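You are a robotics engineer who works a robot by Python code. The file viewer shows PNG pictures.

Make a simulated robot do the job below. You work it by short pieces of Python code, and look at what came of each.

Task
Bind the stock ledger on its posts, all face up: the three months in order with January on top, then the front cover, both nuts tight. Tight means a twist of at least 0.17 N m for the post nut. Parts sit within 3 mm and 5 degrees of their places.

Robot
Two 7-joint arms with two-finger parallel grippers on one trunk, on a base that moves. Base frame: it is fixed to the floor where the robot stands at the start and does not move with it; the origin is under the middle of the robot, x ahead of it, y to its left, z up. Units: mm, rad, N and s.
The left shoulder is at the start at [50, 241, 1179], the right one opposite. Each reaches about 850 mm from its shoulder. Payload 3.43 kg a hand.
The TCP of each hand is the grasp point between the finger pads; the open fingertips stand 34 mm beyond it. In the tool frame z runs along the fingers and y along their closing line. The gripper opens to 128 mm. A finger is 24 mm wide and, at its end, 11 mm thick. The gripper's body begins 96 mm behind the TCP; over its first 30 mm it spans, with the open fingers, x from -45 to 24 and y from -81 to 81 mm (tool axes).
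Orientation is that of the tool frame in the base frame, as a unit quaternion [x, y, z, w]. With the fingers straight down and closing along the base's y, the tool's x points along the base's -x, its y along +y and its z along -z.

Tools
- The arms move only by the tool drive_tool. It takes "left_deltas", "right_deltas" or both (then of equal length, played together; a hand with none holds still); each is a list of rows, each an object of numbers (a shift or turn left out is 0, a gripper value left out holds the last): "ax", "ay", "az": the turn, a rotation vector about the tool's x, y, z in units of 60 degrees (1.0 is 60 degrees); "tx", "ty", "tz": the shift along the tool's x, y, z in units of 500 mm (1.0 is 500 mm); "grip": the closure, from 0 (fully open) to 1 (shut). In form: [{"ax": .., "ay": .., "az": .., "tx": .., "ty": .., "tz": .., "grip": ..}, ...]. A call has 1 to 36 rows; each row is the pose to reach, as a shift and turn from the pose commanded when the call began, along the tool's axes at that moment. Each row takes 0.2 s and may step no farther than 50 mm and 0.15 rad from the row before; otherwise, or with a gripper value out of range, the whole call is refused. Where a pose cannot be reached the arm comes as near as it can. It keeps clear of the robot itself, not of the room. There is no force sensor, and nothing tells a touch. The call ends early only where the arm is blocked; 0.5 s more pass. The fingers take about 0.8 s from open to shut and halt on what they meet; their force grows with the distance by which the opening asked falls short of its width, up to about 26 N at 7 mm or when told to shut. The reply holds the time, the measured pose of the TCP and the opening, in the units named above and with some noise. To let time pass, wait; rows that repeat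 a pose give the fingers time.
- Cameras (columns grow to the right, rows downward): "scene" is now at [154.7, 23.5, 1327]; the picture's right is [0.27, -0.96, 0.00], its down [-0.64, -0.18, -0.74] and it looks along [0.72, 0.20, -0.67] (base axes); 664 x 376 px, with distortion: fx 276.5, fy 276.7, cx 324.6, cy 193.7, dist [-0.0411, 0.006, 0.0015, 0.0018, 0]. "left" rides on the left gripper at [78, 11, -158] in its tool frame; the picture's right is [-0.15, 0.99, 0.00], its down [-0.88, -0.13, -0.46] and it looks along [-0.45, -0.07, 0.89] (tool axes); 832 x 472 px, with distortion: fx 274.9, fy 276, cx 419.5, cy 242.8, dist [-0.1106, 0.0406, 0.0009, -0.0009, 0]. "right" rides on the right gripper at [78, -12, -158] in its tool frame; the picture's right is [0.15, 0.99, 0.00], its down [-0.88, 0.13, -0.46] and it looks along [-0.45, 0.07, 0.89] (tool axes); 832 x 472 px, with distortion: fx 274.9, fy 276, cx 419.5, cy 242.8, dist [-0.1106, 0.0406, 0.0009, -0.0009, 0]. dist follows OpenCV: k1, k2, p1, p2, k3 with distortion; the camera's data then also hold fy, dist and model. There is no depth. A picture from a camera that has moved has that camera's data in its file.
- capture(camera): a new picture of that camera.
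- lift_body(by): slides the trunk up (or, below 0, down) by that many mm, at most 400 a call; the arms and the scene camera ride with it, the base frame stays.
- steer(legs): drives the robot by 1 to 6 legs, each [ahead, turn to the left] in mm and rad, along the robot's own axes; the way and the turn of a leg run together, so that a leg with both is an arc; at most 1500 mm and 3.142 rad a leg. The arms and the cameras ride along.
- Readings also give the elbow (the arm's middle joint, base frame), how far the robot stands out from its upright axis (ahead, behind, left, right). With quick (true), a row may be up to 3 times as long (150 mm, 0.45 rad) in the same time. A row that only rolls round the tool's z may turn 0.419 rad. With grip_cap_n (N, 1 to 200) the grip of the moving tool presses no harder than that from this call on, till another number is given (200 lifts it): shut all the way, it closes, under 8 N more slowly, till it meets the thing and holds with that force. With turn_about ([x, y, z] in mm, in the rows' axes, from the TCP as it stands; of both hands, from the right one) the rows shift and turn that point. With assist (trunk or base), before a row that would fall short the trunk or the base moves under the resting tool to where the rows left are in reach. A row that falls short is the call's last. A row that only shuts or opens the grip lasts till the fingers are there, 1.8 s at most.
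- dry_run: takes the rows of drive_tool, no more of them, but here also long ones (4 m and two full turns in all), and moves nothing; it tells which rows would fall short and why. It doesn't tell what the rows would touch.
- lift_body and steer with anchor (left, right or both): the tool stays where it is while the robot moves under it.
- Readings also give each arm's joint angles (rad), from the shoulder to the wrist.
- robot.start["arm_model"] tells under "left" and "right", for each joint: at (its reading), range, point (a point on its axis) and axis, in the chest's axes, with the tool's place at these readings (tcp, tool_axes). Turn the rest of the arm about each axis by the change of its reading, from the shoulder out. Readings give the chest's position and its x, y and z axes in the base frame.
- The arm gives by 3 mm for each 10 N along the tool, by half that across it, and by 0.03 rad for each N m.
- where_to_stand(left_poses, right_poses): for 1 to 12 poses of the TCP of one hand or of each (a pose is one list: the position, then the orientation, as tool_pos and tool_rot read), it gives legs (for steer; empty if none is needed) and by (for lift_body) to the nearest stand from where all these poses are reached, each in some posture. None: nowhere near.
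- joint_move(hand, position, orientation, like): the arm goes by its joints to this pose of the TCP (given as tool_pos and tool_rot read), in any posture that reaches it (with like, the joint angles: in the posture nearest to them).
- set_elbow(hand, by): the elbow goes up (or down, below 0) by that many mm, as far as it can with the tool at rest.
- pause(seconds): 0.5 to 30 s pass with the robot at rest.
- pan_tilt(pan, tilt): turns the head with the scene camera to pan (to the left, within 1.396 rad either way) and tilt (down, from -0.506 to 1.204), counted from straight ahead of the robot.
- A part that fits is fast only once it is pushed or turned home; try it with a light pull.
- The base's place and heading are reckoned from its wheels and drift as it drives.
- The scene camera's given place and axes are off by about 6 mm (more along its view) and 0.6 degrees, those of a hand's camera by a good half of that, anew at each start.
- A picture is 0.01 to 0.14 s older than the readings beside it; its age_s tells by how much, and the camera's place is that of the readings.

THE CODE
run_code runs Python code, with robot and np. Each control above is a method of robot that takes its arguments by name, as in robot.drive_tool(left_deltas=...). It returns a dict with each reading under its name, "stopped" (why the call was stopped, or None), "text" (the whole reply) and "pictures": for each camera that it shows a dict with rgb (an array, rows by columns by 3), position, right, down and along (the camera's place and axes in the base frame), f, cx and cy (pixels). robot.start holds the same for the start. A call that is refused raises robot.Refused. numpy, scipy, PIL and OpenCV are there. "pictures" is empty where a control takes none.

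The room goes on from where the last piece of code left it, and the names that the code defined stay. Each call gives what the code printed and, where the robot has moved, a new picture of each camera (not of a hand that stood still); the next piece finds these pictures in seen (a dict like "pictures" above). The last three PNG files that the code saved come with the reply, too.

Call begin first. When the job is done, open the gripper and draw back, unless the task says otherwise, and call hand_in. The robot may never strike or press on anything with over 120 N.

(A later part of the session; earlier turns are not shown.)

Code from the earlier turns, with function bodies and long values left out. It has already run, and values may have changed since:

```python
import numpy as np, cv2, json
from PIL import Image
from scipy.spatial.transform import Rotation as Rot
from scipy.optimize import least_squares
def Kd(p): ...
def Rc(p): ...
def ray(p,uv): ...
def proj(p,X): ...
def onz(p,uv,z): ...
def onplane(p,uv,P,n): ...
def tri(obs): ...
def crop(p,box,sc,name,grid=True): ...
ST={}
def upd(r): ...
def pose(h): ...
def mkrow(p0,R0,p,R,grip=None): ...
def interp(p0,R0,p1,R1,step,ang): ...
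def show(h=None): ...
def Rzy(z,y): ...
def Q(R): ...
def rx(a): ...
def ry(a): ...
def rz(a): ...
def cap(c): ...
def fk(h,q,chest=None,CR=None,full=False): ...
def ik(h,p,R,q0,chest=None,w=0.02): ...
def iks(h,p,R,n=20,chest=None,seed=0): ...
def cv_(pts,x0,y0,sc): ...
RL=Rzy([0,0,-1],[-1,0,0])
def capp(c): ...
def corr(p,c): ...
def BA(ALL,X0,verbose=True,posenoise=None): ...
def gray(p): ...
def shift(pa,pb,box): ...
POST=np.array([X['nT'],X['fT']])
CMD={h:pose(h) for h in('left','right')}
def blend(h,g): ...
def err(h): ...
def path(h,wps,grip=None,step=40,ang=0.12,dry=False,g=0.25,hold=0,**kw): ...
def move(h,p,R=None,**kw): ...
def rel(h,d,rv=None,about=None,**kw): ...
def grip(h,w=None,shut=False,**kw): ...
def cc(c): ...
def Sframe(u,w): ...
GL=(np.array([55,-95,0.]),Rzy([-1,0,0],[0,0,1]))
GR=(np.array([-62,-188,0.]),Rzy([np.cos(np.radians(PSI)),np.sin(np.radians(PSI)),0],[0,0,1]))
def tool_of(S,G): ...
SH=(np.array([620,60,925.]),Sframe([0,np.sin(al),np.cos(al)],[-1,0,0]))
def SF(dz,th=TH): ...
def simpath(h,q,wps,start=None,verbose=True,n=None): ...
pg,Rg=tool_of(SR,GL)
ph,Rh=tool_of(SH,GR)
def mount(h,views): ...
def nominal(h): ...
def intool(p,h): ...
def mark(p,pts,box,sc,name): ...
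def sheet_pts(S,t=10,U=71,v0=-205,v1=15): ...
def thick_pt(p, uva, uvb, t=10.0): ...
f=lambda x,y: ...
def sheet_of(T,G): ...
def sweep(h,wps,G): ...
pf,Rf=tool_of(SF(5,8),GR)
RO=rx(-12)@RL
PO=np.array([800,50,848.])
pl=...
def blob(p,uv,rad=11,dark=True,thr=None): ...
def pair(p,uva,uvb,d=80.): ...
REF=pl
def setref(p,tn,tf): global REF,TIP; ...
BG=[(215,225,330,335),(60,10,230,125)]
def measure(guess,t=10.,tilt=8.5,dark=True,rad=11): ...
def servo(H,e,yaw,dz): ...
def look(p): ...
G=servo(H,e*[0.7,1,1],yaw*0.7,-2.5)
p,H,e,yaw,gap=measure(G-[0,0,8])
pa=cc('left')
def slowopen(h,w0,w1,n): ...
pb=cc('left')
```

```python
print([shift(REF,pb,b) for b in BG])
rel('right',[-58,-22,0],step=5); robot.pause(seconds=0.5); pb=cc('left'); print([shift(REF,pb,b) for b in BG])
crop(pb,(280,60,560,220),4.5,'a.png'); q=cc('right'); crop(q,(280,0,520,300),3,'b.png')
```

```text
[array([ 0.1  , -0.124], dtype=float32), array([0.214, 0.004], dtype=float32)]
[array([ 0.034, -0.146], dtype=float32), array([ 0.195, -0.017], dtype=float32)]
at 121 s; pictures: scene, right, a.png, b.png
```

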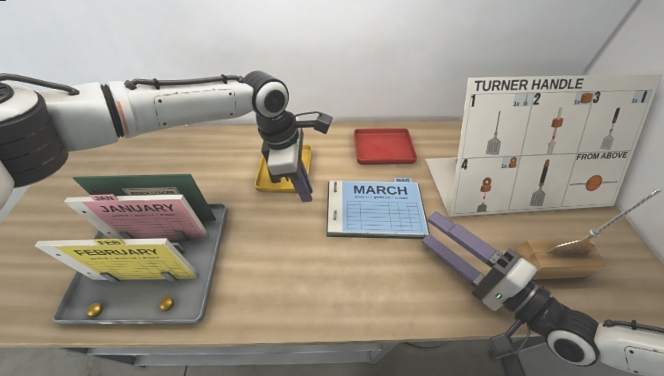

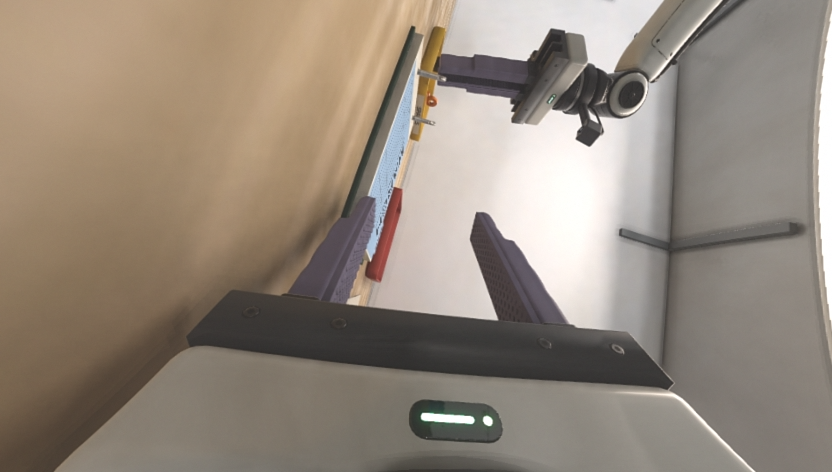

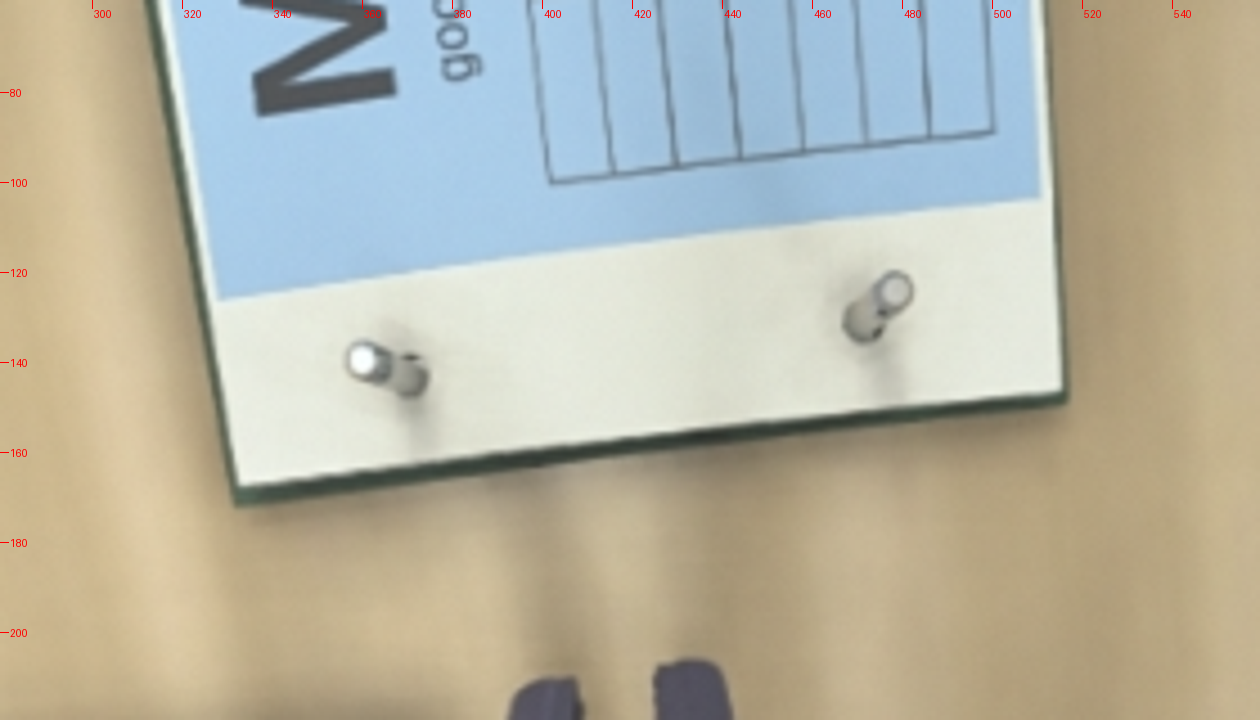

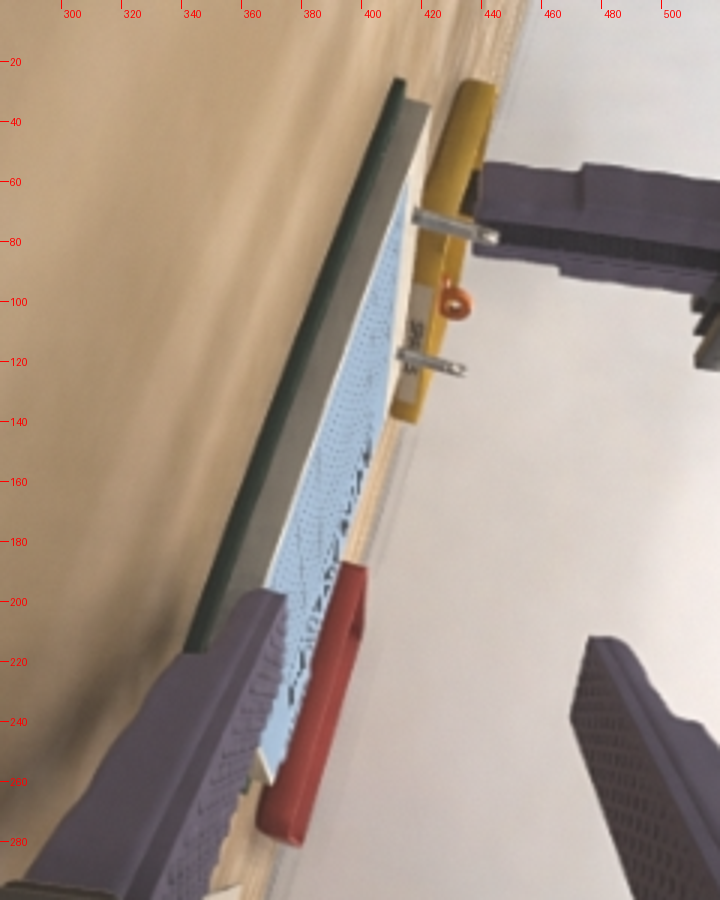

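```python
def tips_from(p,gn,gf):
    out=[]
    for g in(gn,gf):
        out.append(np.array(g))
    return out
OFF=POST-TIP
Tn=pair(REF,(280+893/4.5-.5,60+291/4.5-.5),(280+362/4.5-.5,60+359/4.5-.5)); print(Tn)
Tn=np.array([onz(REF,(280+893/4.5-.5,60+291/4.5-.5),TIP[0,2]),onz(REF,(280+362/4.5-.5,60+359/4.5-.5),TIP[0,2])])
POST=Tn+OFF; print(POST)
def SF(dz,th=8):
    d=POST[1]-POST[0]; return (POST.mean(0)+[0,0,dz],rz(np.degrees(np.arctan2(d[1],d[0])))@rx(-th))
def to_wait():
    p,R=CMD['right']
    path('right',[(p+[0,10,60],R)],step=25)
    pf,Rf=tool_of(SF(5),GR)
    path('right',[(pf+[-20,60,130],Rf),(ph,Rh),(ph-75*Rh[:,2],Rh)],grip=1-40/128); show('right')
def left_up():
    path('left',[(PO+[0,0,100],RO),(np.array([770,110,1030.]),RO)])
left_up()
pgF=np.array([615.2,367,916.])
move('left',[pgF[0]+30,pgF[1]-60,1060],Rg,grip=1-32/128)
move('left',pgF+[0,0,75],Rg); show('left')
to_wait()
pl=cc('left'); crop(pl,(340,20,500,330),3,'a.png')
```

```text
[[749.297 -22.842 823.28 ]
 [829.269 -24.955 823.28 ]]
[[750.877 -22.394 827.64 ]
 [829.395 -24.387 827.211]]
left [617.3 365.6 992.4] z [ 0.001 -0.001 -1.   ] y [-1.    -0.031 -0.001] w 31.9 q [1.881, 1.415, -1.759, 2.117, 1.676, -1.646, 2.307] el [379.1, 542.8, 1200.8]
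clock 125.7 stopped None chest [259.2, 0.4, 1187.4] base [260.5, -3.6, -0.002]
right [ 619.5 -134.3 1106.3] z [ 0.005  0.94  -0.342] y [-1.     0.005 -0.002] w 40.1 q [1.796, 1.384, -1.838, 2.133, -0.4, 0.857, 1.799] el [382.8, -542.5, 1206.3]
clock 131.4 stopped None chest [258.6, -0.1, 1192.1] base [260.5, -3.6, -0.002]
at 131 s; pictures: scene, right, left, a.png
```

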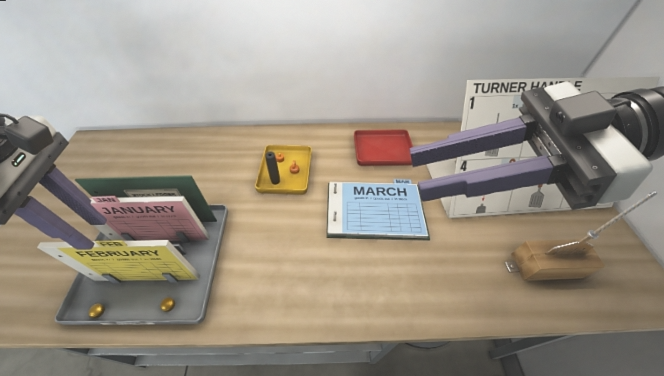

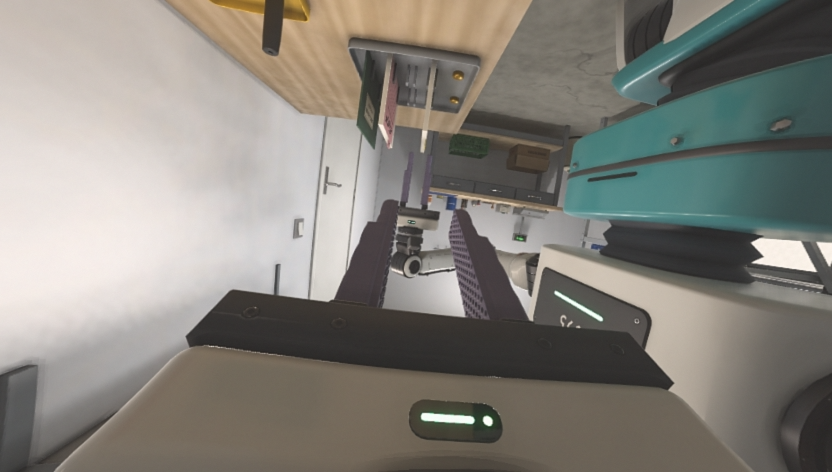

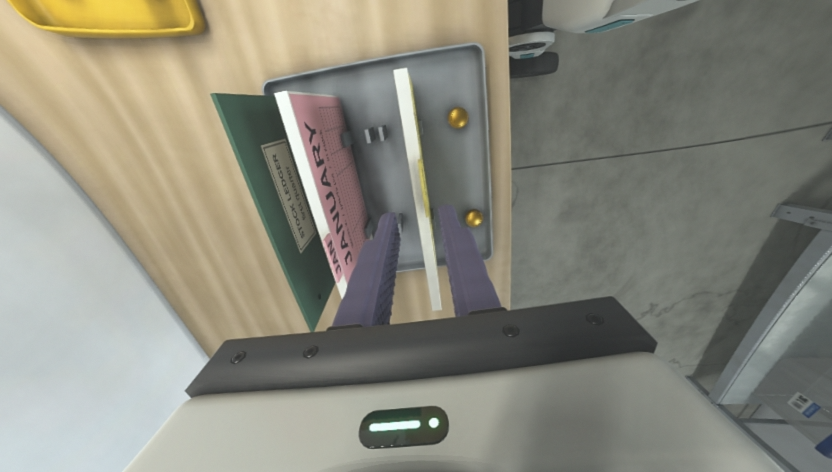

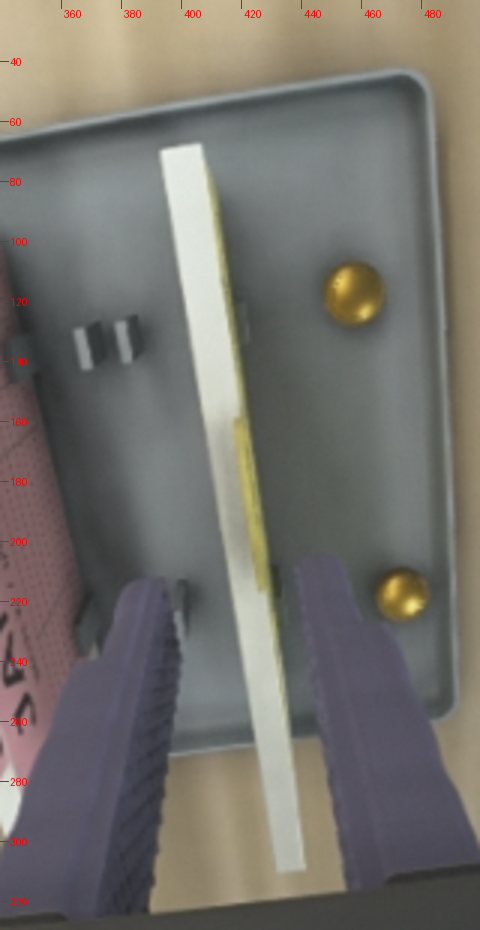

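```python
def rack_offset(pl,pts,ztop,x0=340,y0=20,sc=3):
    pt=intool(pl,'left'); a=cv_(pts,x0,y0,sc); dz=CMD['left'][0][2]-ztop
    T={k:onz(pt,uv,dz if k[0]!='t' else dz-12) for k,uv in a.items()}; print(T)
    Rm=(T['Rb']+T['Rf'])/2; Lm=(T['Lb']+T['Lf'])/2; c=(Rm+Lm)/2; d=Rm-Lm
    print('centre',c,'yaw',np.arctan2(d[1],d[0]),'len',np.linalg.norm(d)); return c,np.arctan2(d[1],d[0])
c,yw=rack_offset(pl,dict(Rb=(160,151),Rf=(202,143),Lb=(278,873),Lf=(305,870),t1=(240,418),t2=(263,590)),930.5)
```

```text
{'Rb': array([106.833,  -2.478,  60.85 ]), 'Rf': array([107.   ,   7.498,  60.85 ]), 'Lb': array([-109.676,   -2.447,   60.85 ]), 'Lf': array([-109.784,    6.909,   60.85 ]), 't1': array([44.708,  7.118, 48.85 ]), 't2': array([-1.211,  6.579, 48.85 ])}
centre [-1.407  2.37  60.85 ] yaw 0.001287140596484966 len 216.6466045197604
at 131 s; pictures: none, as the robot has not moved
```

```python
def pick(c,dx,ztcp=916,U=74,vmid=-95):
    p,R=CMD['left']
    tgt=p+R@[dx,c[1],0]; move('left',tgt,R,g=0,step=10)
    tgt[2]=ztcp; move('left',tgt,R,g=0,step=20)
    grip('left',shut=True)
    top_below=c[2]-(p[2]-ztcp)   # top edge in tool z
    G=(np.array([U+top_below,vmid+(c[0]-dx),0.]),GL[1]); print('G',G[0])
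    rel('left',[0,0,45],step=10)
    return G
def carry(G):
    plh,Rlh=tool_of(SH,G); p0,R0=CMD['left']
    wps=[([p0[0],p0[1],1100],R0),([p0[0]*.8+620*.2,200,1100],rx(-20)@R0),(plh+[0,45,20],Rlh),(plh,Rlh)]
    r=path('left',wps,dry=True)
    if 'every row' in r['text']:
        path('left',wps,step=30,ang=0.1); print(err('left'),err('right'))
        move('right',ph-45*Rh[:,2],Rh,step=20)
    return plh,Rlh
G=pick(c,-15)
if 8<ST['left_grip_width']<12:
    plh,Rlh=carry(G); pr=cc('right'); mark(pr,sheet_pts(SH,U=74),(300,0,540,330),3,'a.png')
```

```text
left grip width 9.8 None
G [ 59.5   -81.407   0.   ]
every row is in reach
(array([-0.75 , -0.277,  0.939]), array([ 0.004,  0.003, -0.002])) (array([-0.175, -0.747,  0.144]), array([ 0.003,  0.   , -0.001]))
at 141 s; pictures: scene, right, left, a.png
```

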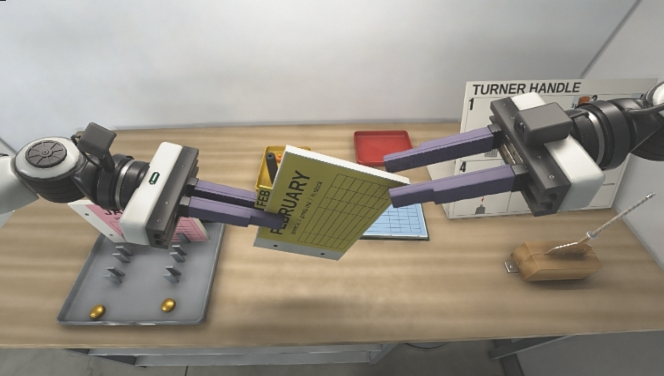

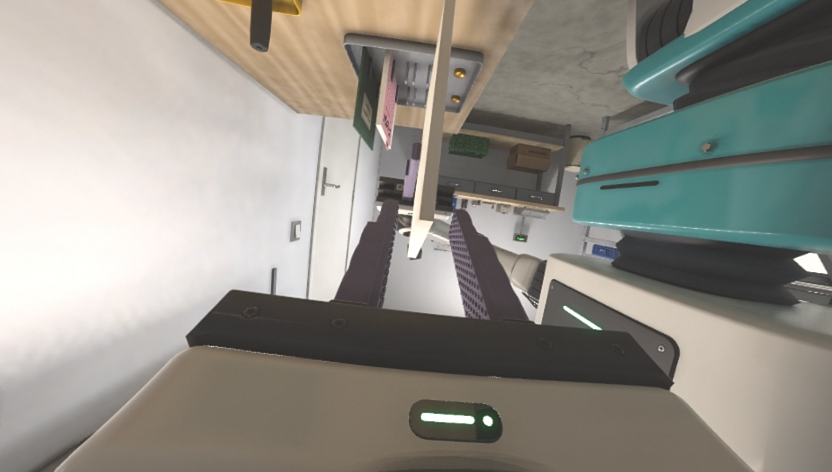

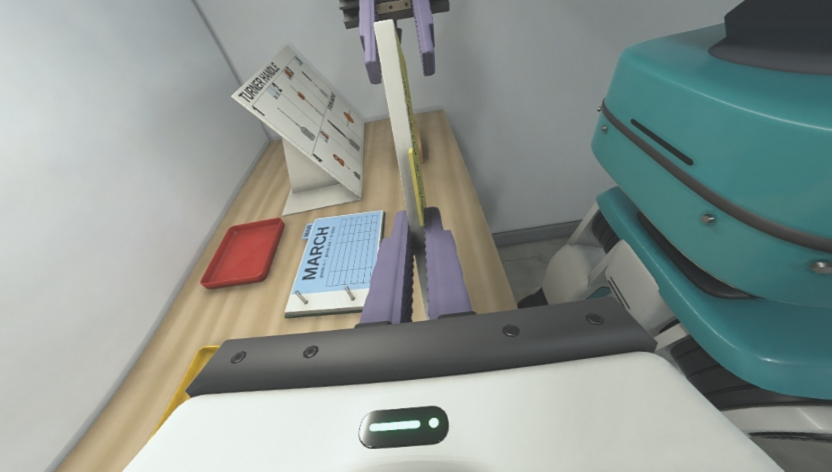

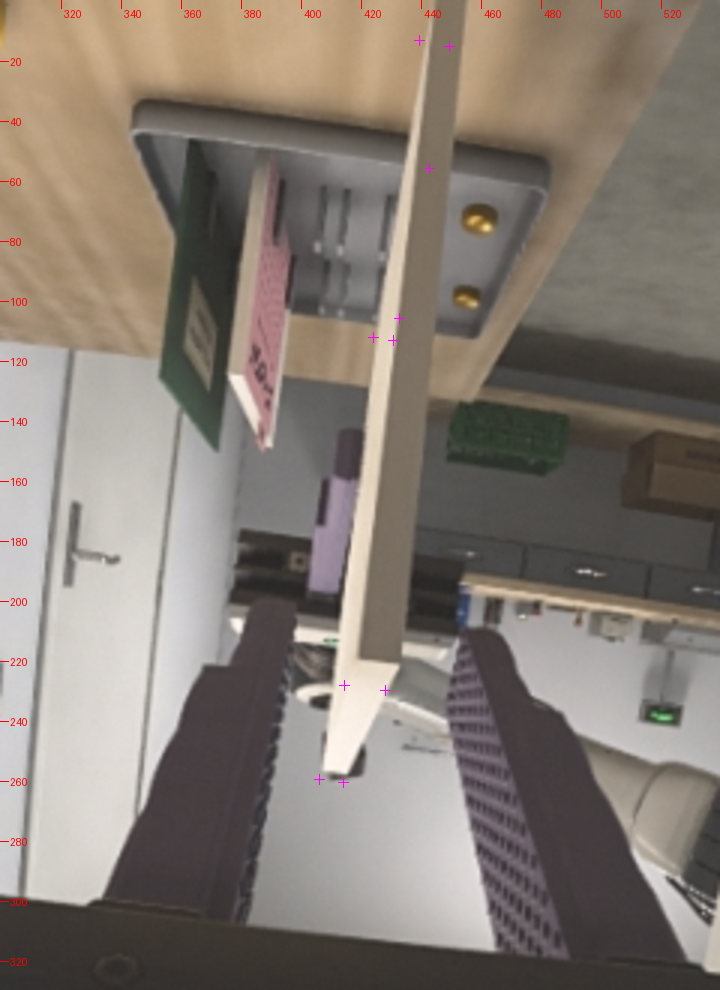

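```python
ps=cc('scene'); pl=cc('left'); show()
mark(ps,sheet_pts(SH,U=74),(220,120,480,280),4,'a.png'); mark(pl,sheet_pts(SH,U=74),(340,0,500,330),3,'b.png')
```

```text
left [ 619.3   88.7 1022.7] z [-0.005 -0.938 -0.347] y [-1.     0.004  0.004] w 9.5 q [1.346, 1.25, -1.646, 2.126, 2.611, -0.658, 1.698] el [422.5, 530.2, 1167.9]
right [ 618.8 -105.  1097.9] z [ 0.005  0.94  -0.34 ] y [-1.     0.005  0.   ] w 40.1 q [1.721, 1.314, -1.806, 2.162, -0.428, 0.749, 1.812] el [401.4, -534.7, 1208.9]
clock 141.5 stopped None chest [259.2, -1.9, 1198.2] base [260.5, -3.6, -0.002]
at 141 s; pictures: a.png, b.png
```

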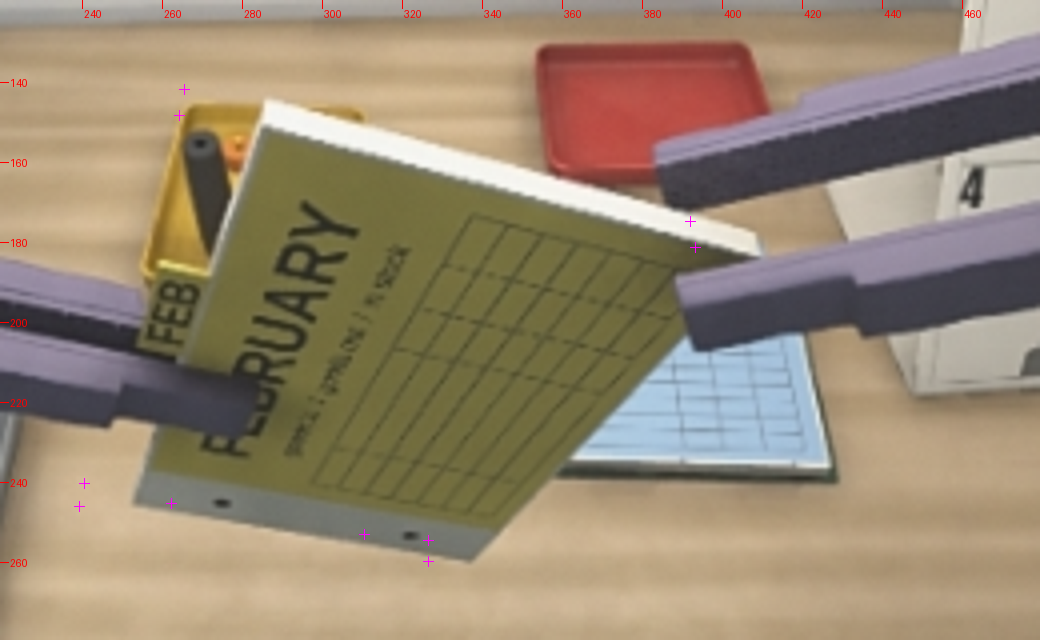

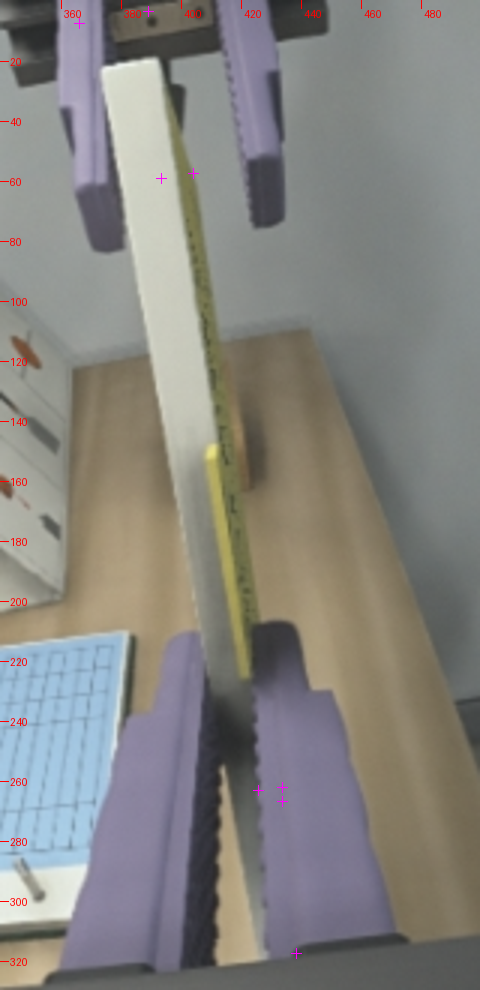

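```python
ptl=intool(pl,'left'); g=lambda x,y:(340+x/3-.5,y/3-.5)
print('corner in left tool',thick_pt(ptl,g(103,68),g(158,58)))
sp=lambda x,y:(220+x/4-.5,120+y/4-.5)
obs_s={(74,-205,5):sp(260,128),(74,-205,-5):sp(266,99),(-74,-205,-5):sp(756,232),(74,15,5):sp(133,503),(-74,15,5):sp(471,562),(40,0,5):sp(222,503),(-40,0,5):sp(411,536)}
f=lambda x,y:(300+x/3-.5,y/3-.5)
obs_r={(-74,-205,-5):f(359,658),(-74,-205,5):f(400,663),(74,-205,-5):f(323,772),(74,-205,5):f(347,774)}
obs_l={(74,-205,-5):g(103,68),(74,-205,5):g(158,58)}
def fit_sheet(S0,sets,scene_free=True):
    def mk(x): return S0[0]+x[:3],S0[1]@Rot.from_rotvec(x[3:6]).as_matrix()
    def fn(x):
        S=mk(x); res=[]
        for name,p,ob in sets:
            if name=='scene': p=corr(p,x[6:12])
            res.append((proj(p,S[0]+np.array(list(ob),float)@S[1].T)-np.array(list(ob.values()))).ravel()/(0.5 if name=='scene' else 1.0))
        res.append(x[6:9]/5); res.append(x[9:12]/0.01); return np.concatenate(res)
    r=least_squares(fn,np.zeros(12),x_scale=[1,1,1,.005,.005,.005]*2); print('res',fn(r.x).round(1)); print('shift(uvw)',S0[1].T@r.x[:3],'rot',r.x[3:6],'scene',r.x[6:]); return mk(r.x)
S=fit_sheet(SH,[('scene',ps,obs_s),('right',pr,obs_r),('left',pl,obs_l)])
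print('left TCP in sheet',S[1].T@(CMD['left'][0]-S[0]))
```

```text
corner in left tool [126.069  -0.642  18.404]
res [ 0.6 -0.7 -0.5  0.4 -0.4  0.6 -0.7  0.6  0.8 -0.2  0.3 -0.2 -0.  -0.5 -0.6 -0.1  0.7  0.1 -0.4 -0.5 -0.  -0.2 -0.6 -0.1  0.7 -0.2  0.2  0.4  0.5 -0.2  0.1
 -0. ]
shift(uvw) [-22.087   0.187  -1.444] rot [-0.009  0.008 -0.002] scene [ 0.895  1.806  2.468 -0.002  0.001 -0.   ]
left TCP in sheet [ 81.781 -81.747   1.637]
at 141 s; pictures: none, as the robot has not moved
```

```python
def handover(S,plh,Rlh,t=10):
    ph2,_=tool_of(S,GR); pc,Rc_=CMD['right']
    print('target in right tool',Rc_.T@(ph2-pc))
    move('right',ph2-3*Rh[:,2],Rh,step=12,g=0); a=cc('right')
    grip('right',shut=True); b=cc('right')
    if abs(ST['right_grip_width']-t)>2: print('bad grip'); return
    grip('left',45)
    move('left',plh-85*Rlh[:,2],Rlh,step=25); c=cc('right')
    Image.fromarray(np.hstack([q['rgb'][:330,340:520] for q in(a,b,c)])).resize((1350,825),Image.BICUBIC).save('a.png')
    move('left',[680,290,1080],rx(-20)@RL); show()
handover(S,plh,Rlh)
```

```text
target in right tool [15.213  0.531 28.178]
right grip width 9.7 None
left grip width 44.6 None
left [ 680.   290.5 1080.9] z [-0.003 -0.345 -0.939] y [-1.     0.002  0.003] w 44.6 q [1.848, 1.218, -1.567, 1.812, 2.018, -1.595, 2.224] el [432.6, 525.5, 1231.3]
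right [ 616.9  -85.4 1072.9] z [-0.002  0.939 -0.344] y [-1.    -0.002 -0.002] w 9.7 q [1.688, 1.251, -1.854, 2.175, -0.438, 0.658, 1.768] el [421.8, -527.7, 1202.1]
clock 147.8 stopped None chest [259.3, -1.9, 1197.7] base [260.5, -3.6, -0.002]
at 148 s; pictures: scene, right, left, a.png
```

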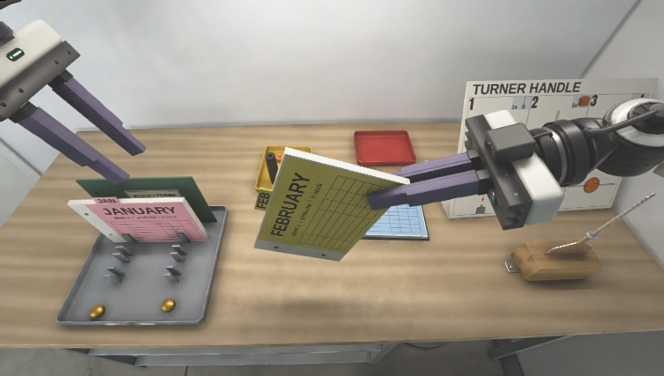

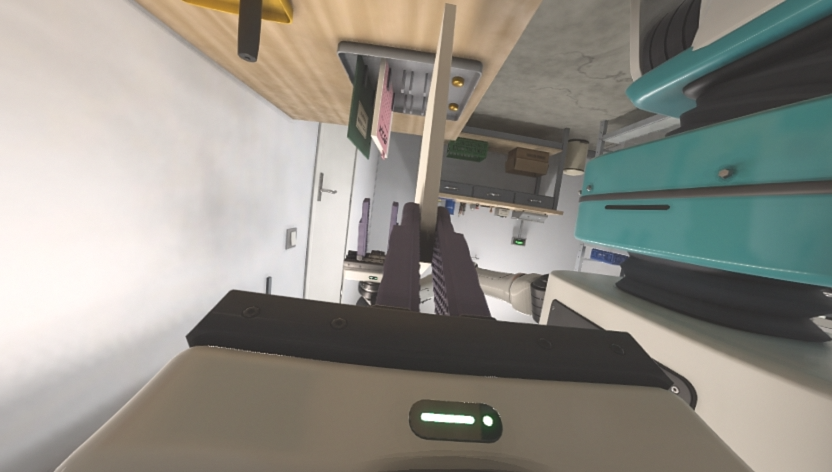

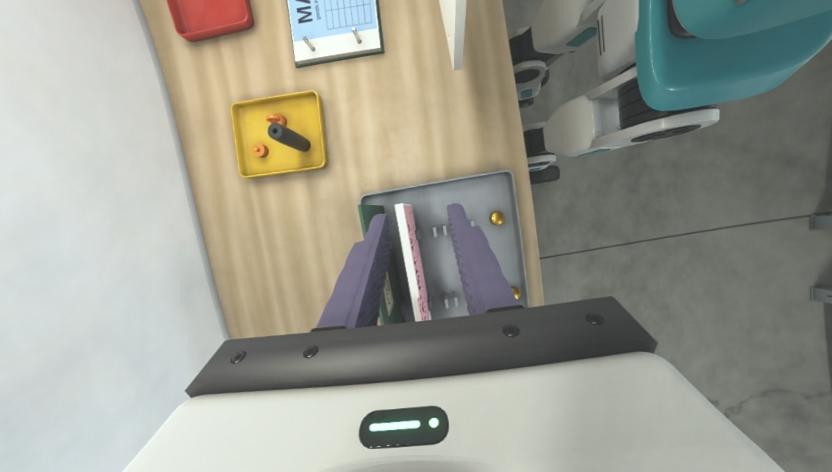

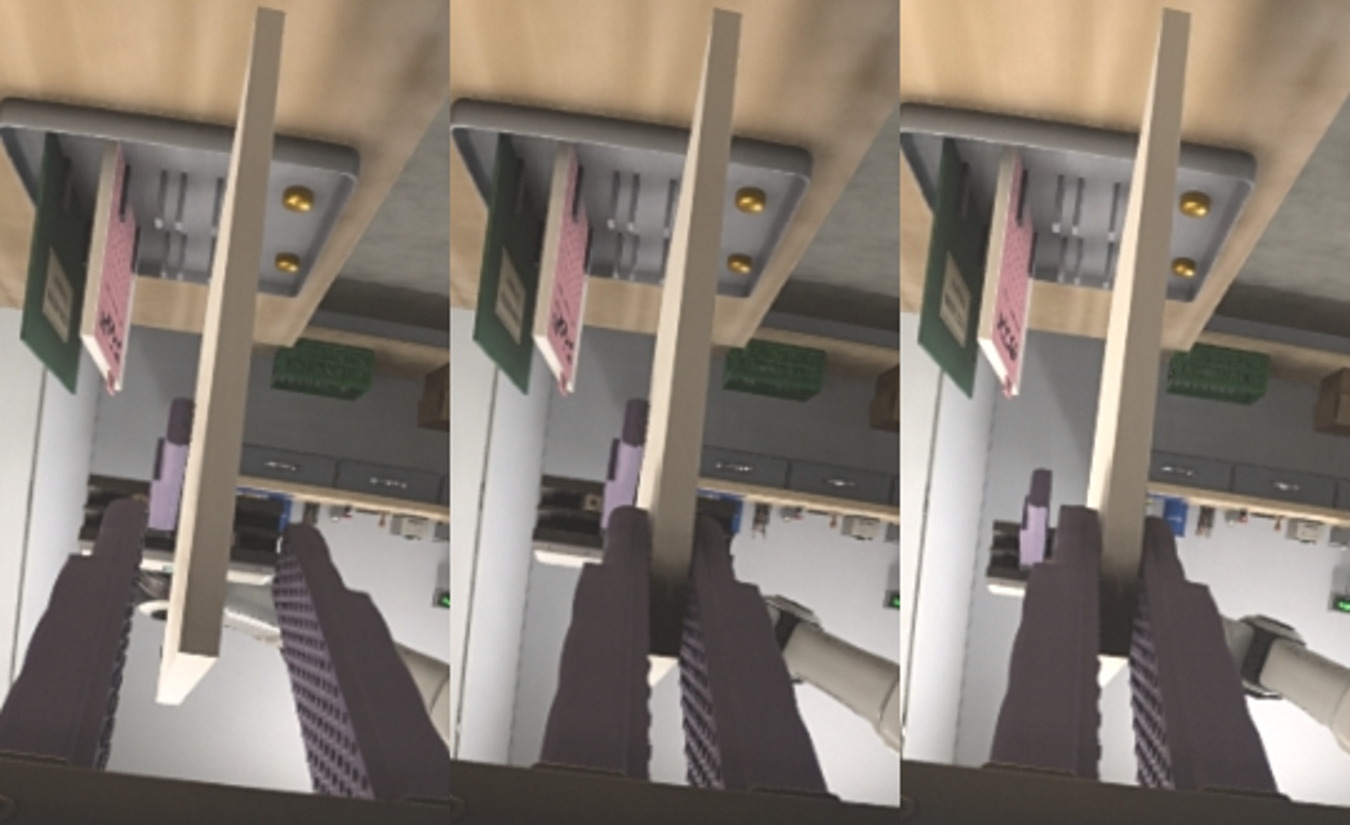

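```python
def stage(t=10,U=74,v1=15):
    global pf,Rf
    pf,Rf=tool_of(SF(5),GR)
    wps=[(pf+[-20,30,140],Rf),(pf+[0,0,60],Rf)]
    r=path('right',wps,dry=True)
    if 'every row' not in r['text']: return
    path('right',wps,step=30,ang=0.1); move('right',pf+[0,-22,25],Rf,step=15)
    path('left',[(np.array([770,110,1030.]),RO),(PO+[0,0,90],RO)],grip=1-12/128); move('left',PO,RO,step=25); show(); print(err('left'),err('right'))
    robot.pause(seconds=0.5); pl=cc('left')
    crop(pl,(280,40,560,190),4.5,'a.png'); return pl
pl=stage()
def findtip(p,uv):
    # bright flat tip of the post inside its darker chamfer ring
    g=gray(p); S=8; u,v=int(round(uv[0])),int(round(uv[1])); rad=12
    w=cv2.resize(g[v-rad:v+rad+1,u-rad:u+rad+1],None,fx=S,fy=S,interpolation=cv2.INTER_CUBIC)
    yy,xx=np.mgrid[-5*S:5*S+1,-5*S:5*S+1]/S; rr=np.hypot(xx,yy)
    k=(rr<2.4)/np.sum(rr<2.4)-((rr>3.3)&(rr<4.2))/np.sum((rr>3.3)&(rr<4.2))
    c=cv2.filter2D(w,-1,k.astype(np.float32)); m=c[5*S:-5*S,5*S:-5*S]; j,i=np.unravel_index(m.argmax(),m.shape)
    return np.array([u-rad+(i+5*S+.5)/S-.5,v-rad+(j+5*S+.5)/S-.5]),m.max()
tt=[findtip(pl,uv) for uv in proj(pl,POST)]; print(tt)
```

```text
every row is in reach
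left [799.5  52.5 850.1] z [ 0.001 -0.21  -0.978] y [-1.    -0.    -0.001] w 12.0 q [1.45, 0.328, -1.758, 1.234, 1.672, -1.154, 2.45] el [605.4, 320.2, 1156.6]
right [ 723.7 -227.2  883.9] z [ 0.781  0.617 -0.095] y [0.009 0.141 0.99 ] w 9.7 q [0.81, 1.255, -1.73, 1.878, 1.306, 0.654, 1.201] el [386.5, -531.0, 1114.6]
clock 157.9 stopped None chest [259.2, -2.5, 1194.7] base [260.5, -3.6, -0.002]
(array([-0.375,  1.875,  1.575]), array([-0.001, -0.001,  0.   ])) (array([0.152, 2.196, 0.558]), array([-0.002,  0.004,  0.   ]))
[(array([475.312, 119.562]), np.float32(28.398628)), (array([359.562, 134.062]), np.float32(69.34833))]
at 158 s; pictures: scene, right, left, a.png
```

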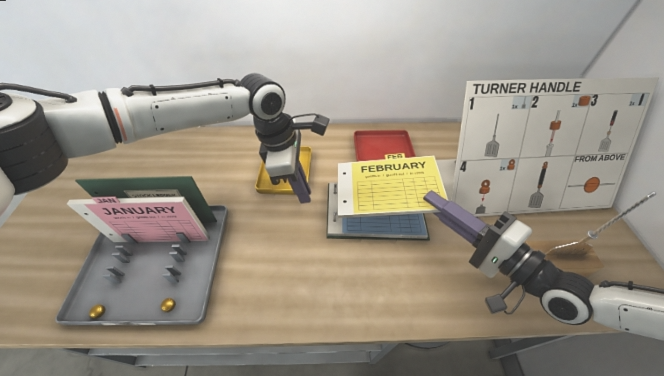

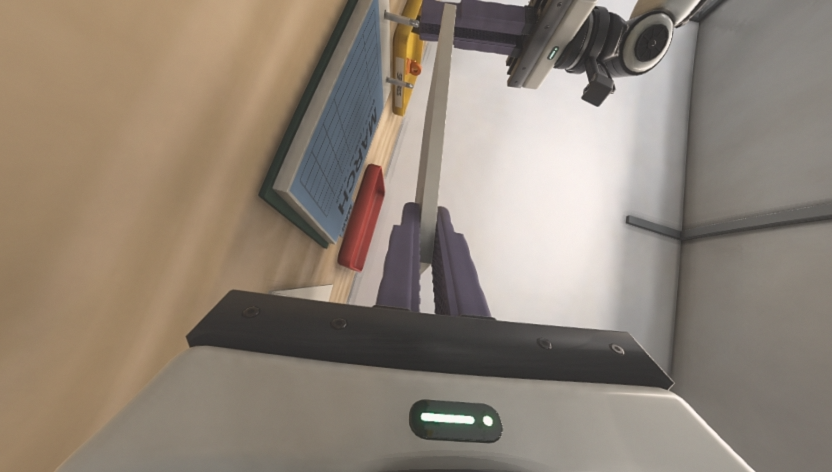

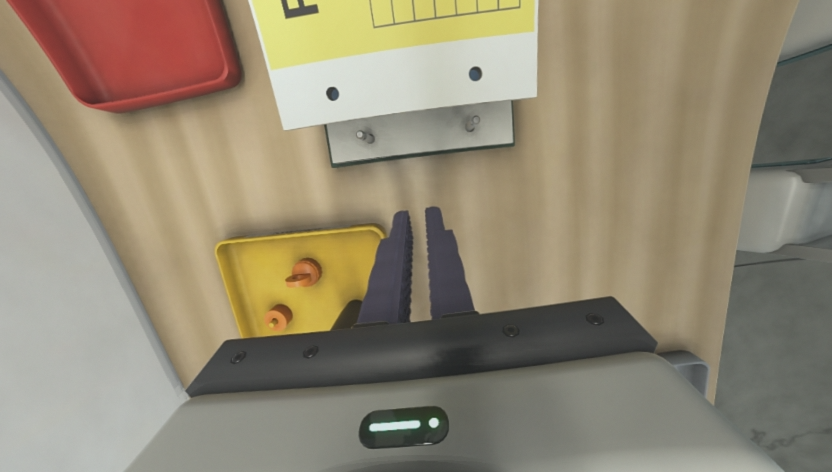

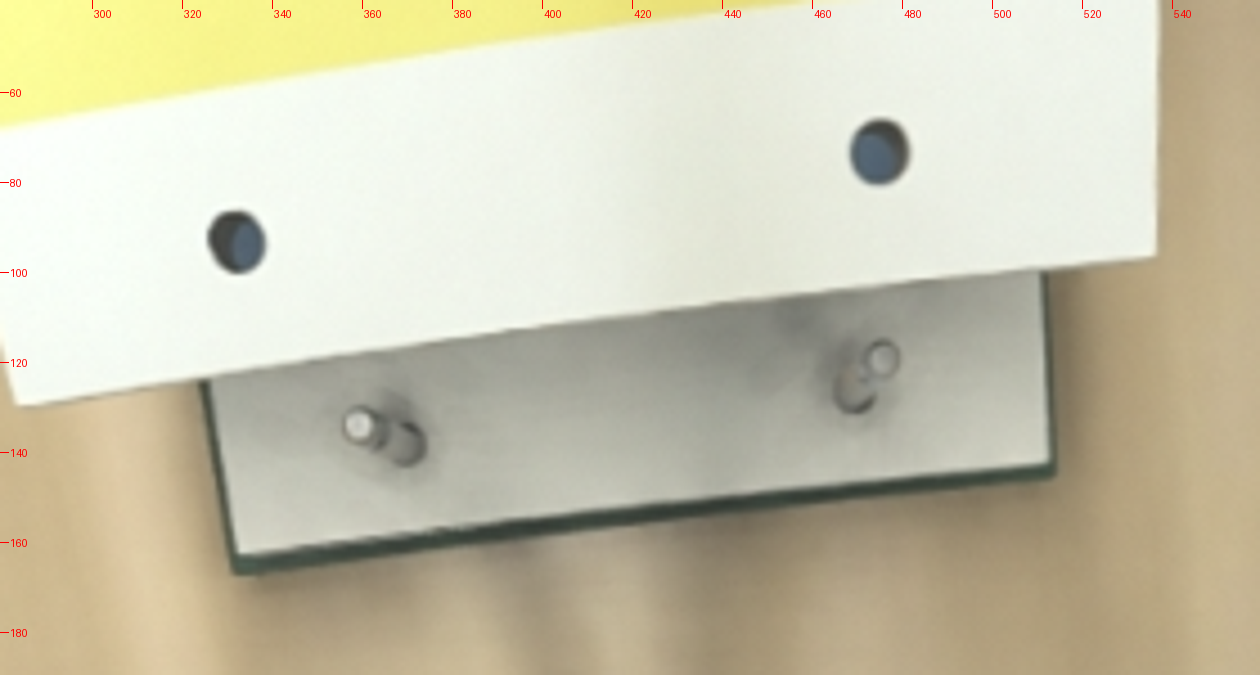

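```python
setref(pl,tt[0][0],tt[1][0])
H=pair(pl,(475,73),(332,93))
p,H,e,yaw,gap=measure(H)
G=servo(H,e,yaw,8-gap)
p,H,e,yaw,gap=measure(G)
G=servo(H,e,yaw,4-gap)
p,H,e,yaw,gap=measure(G)
look(p)
```

```text
tips [[750.199 -22.305 823.519]
 [830.173 -24.348 823.519]]
bg [array([ 0.006, -0.042], dtype=float32), array([-0.024, -0.006], dtype=float32)] dia 13.7 13.1 err mid [-3.945 19.856] yaw -0.0025 gap 24.8
bg [array([-0.02, -0.1 ], dtype=float32), array([ 0.002, -0.143], dtype=float32)] dia 11.9 11.6 err mid [-0.27  1.62] yaw -0.0021 gap 8.7
bg [array([ 0.015, -0.099], dtype=float32), array([ 0.028, -0.095], dtype=float32)] dia 11.4 10.9 err mid [ 0.637 -0.405] yaw -0.0007 gap 3.4
at 161 s; pictures: scene, right, a.png, b.png
```

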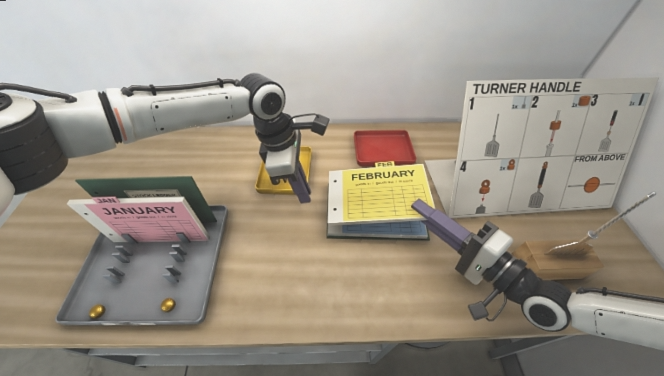

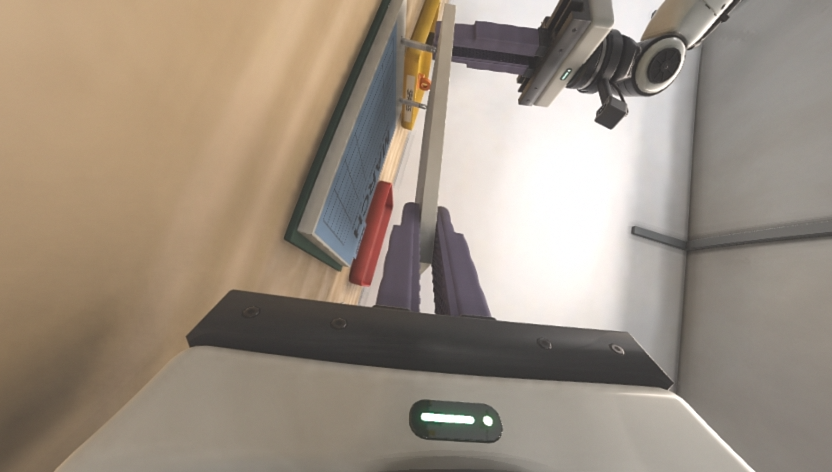

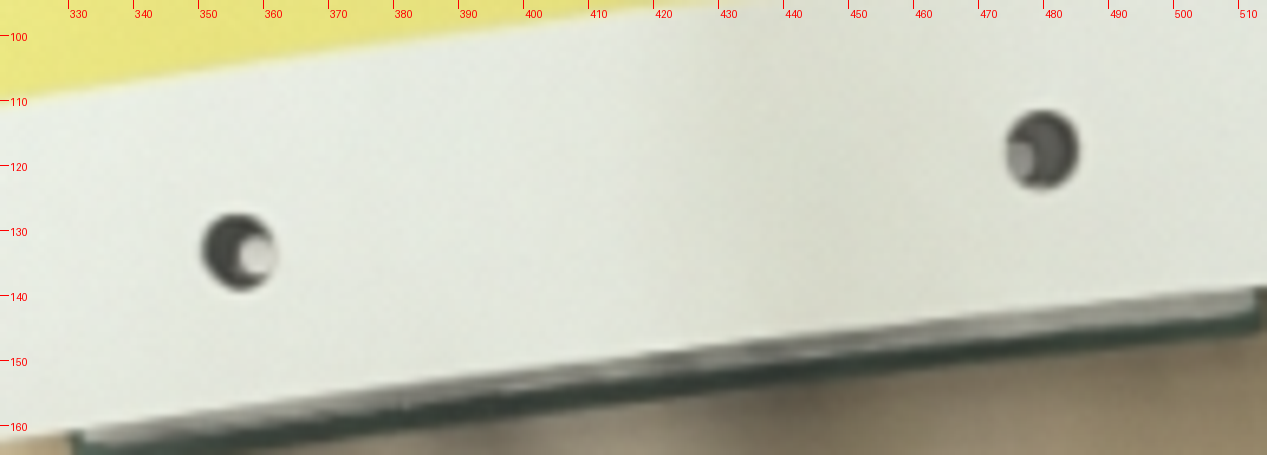

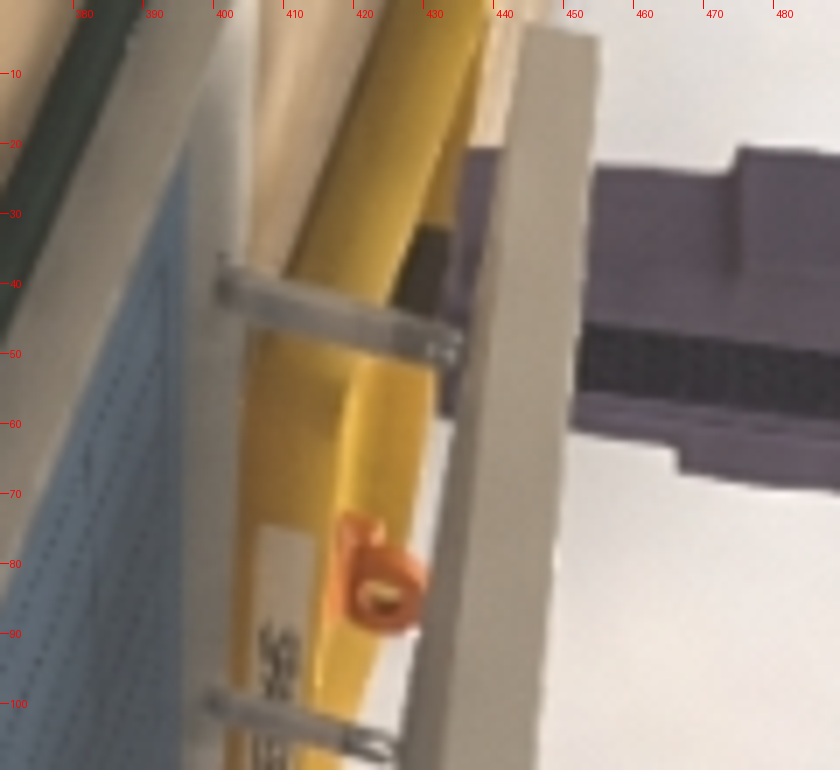

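```python
G=servo(H,e,yaw*0.7,-1.5)
rel('right',[0,0,-8],step=2); robot.pause(seconds=0.5)
p,H,e,yaw,gap=measure(G-[0,0,8]); look(p); print(err('right')); show('right')
```

```text
bg [array([-0.019, -0.117], dtype=float32), array([ 0.03 , -0.139], dtype=float32)] dia 11.1 10.9 err mid [ 0.7   -0.061] yaw -0.0008 gap -6.1
(array([-0.515,  0.459,  1.106]), array([-0.002,  0.004,  0.005]))
right [ 718.5 -207.5  853.4] z [ 0.781  0.617 -0.095] y [0.009 0.141 0.99 ] w 9.7 q [0.744, 1.157, -1.728, 1.812, 1.335, 0.702, 1.131] el [401.2, -518.3, 1088.3]
clock 162.9 stopped None chest [259.2, -2.4, 1194.7] base [260.5, -3.6, -0.002]
at 163 s; pictures: scene, right, a.png, b.png
```

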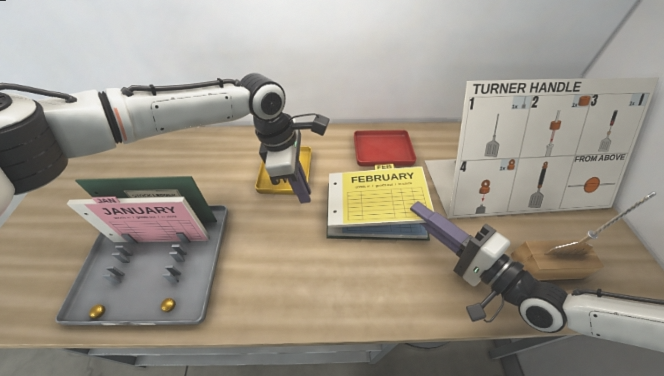

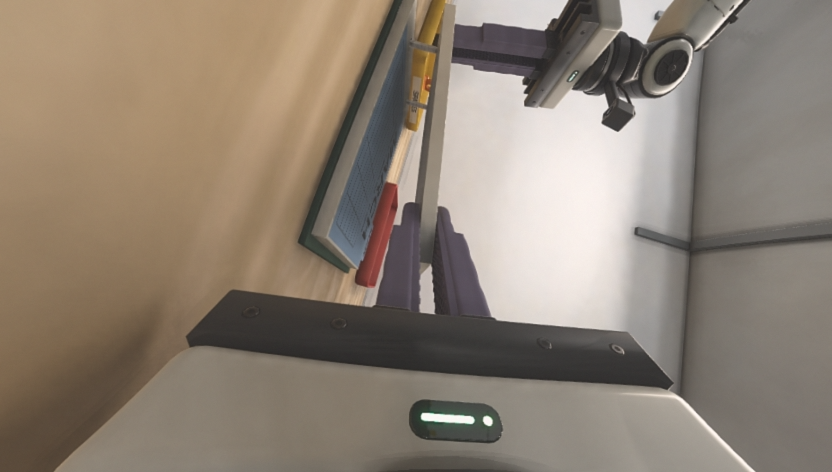

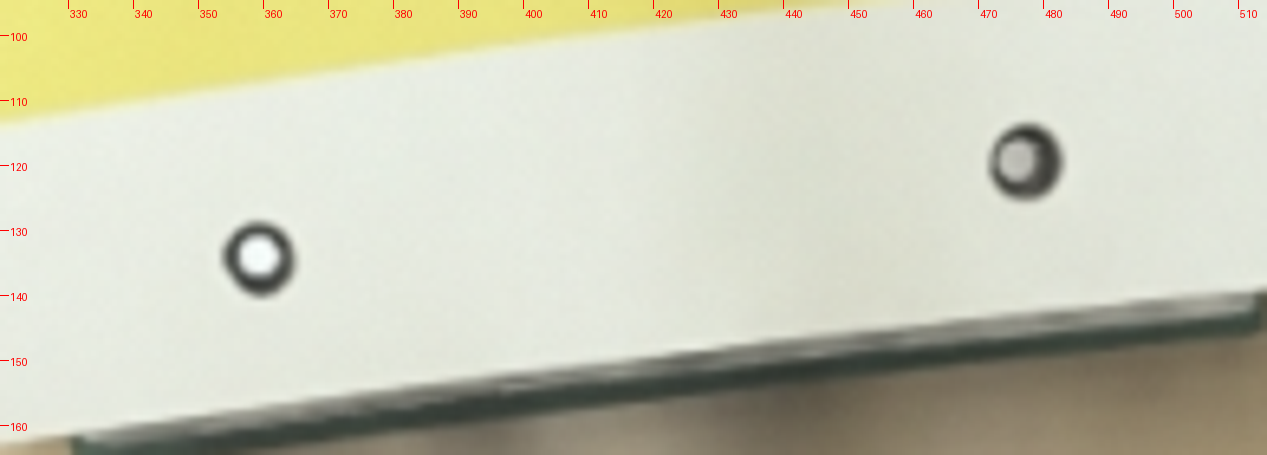

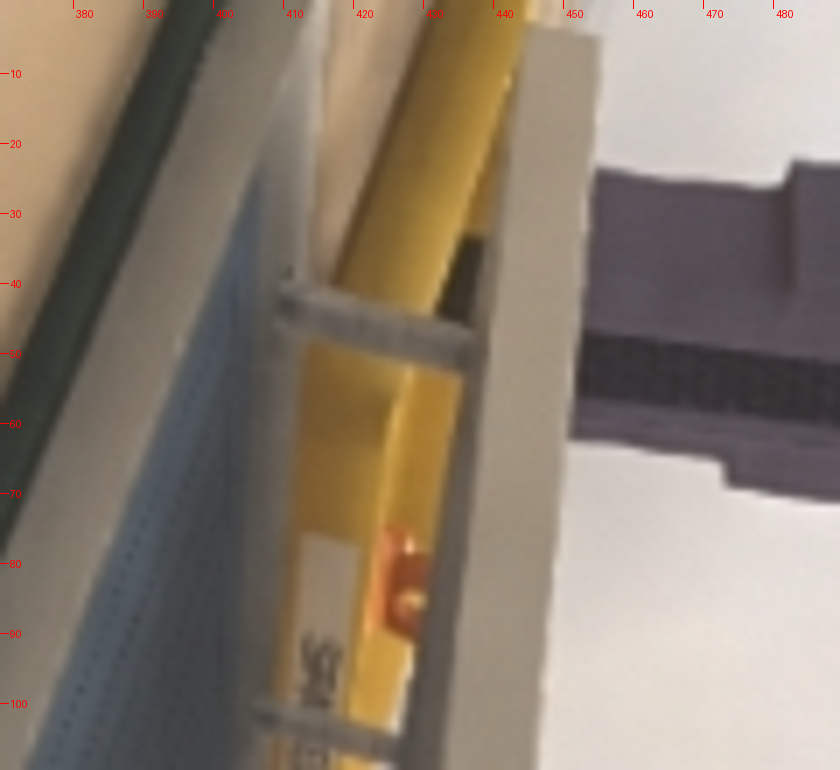

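```python
rel('right',[0.5,-0.3,-8],step=2); robot.pause(seconds=0.5); print(err('right')); show('right')
slowopen('right',14,56,8); robot.pause(seconds=0.5); q0=cc('right')
rel('right',[-55,-26,0],step=5); robot.pause(seconds=0.5); pb=cc('left'); print([shift(REF,pb,b) for b in BG])
crop(pb,(280,60,560,220),4.5,'a.png'); q=cc('right'); crop(q0,(280,0,520,300),3,'b.png'); crop(q,(280,0,520,300),3,'c.png')
```

```text
(array([-0.015,  1.559,  2.406]), array([0.006, 0.002, 0.007]))
right [ 719.5 -206.7  846.7] z [ 0.781  0.619 -0.088] y [0.006 0.133 0.991] w 9.7 q [0.733, 1.14, -1.731, 1.782, 1.319, 0.721, 1.148] el [406.1, -517.6, 1084.3]
clock 164.9 stopped None chest [259.1, -2.4, 1194.7] base [260.5, -3.6, -0.002]
56.2 None
[array([-0.05 , -0.143], dtype=float32), array([ 0.042, -0.059], dtype=float32)]
at 172 s; pictures: scene, right, a.png, b.png, c.png
```

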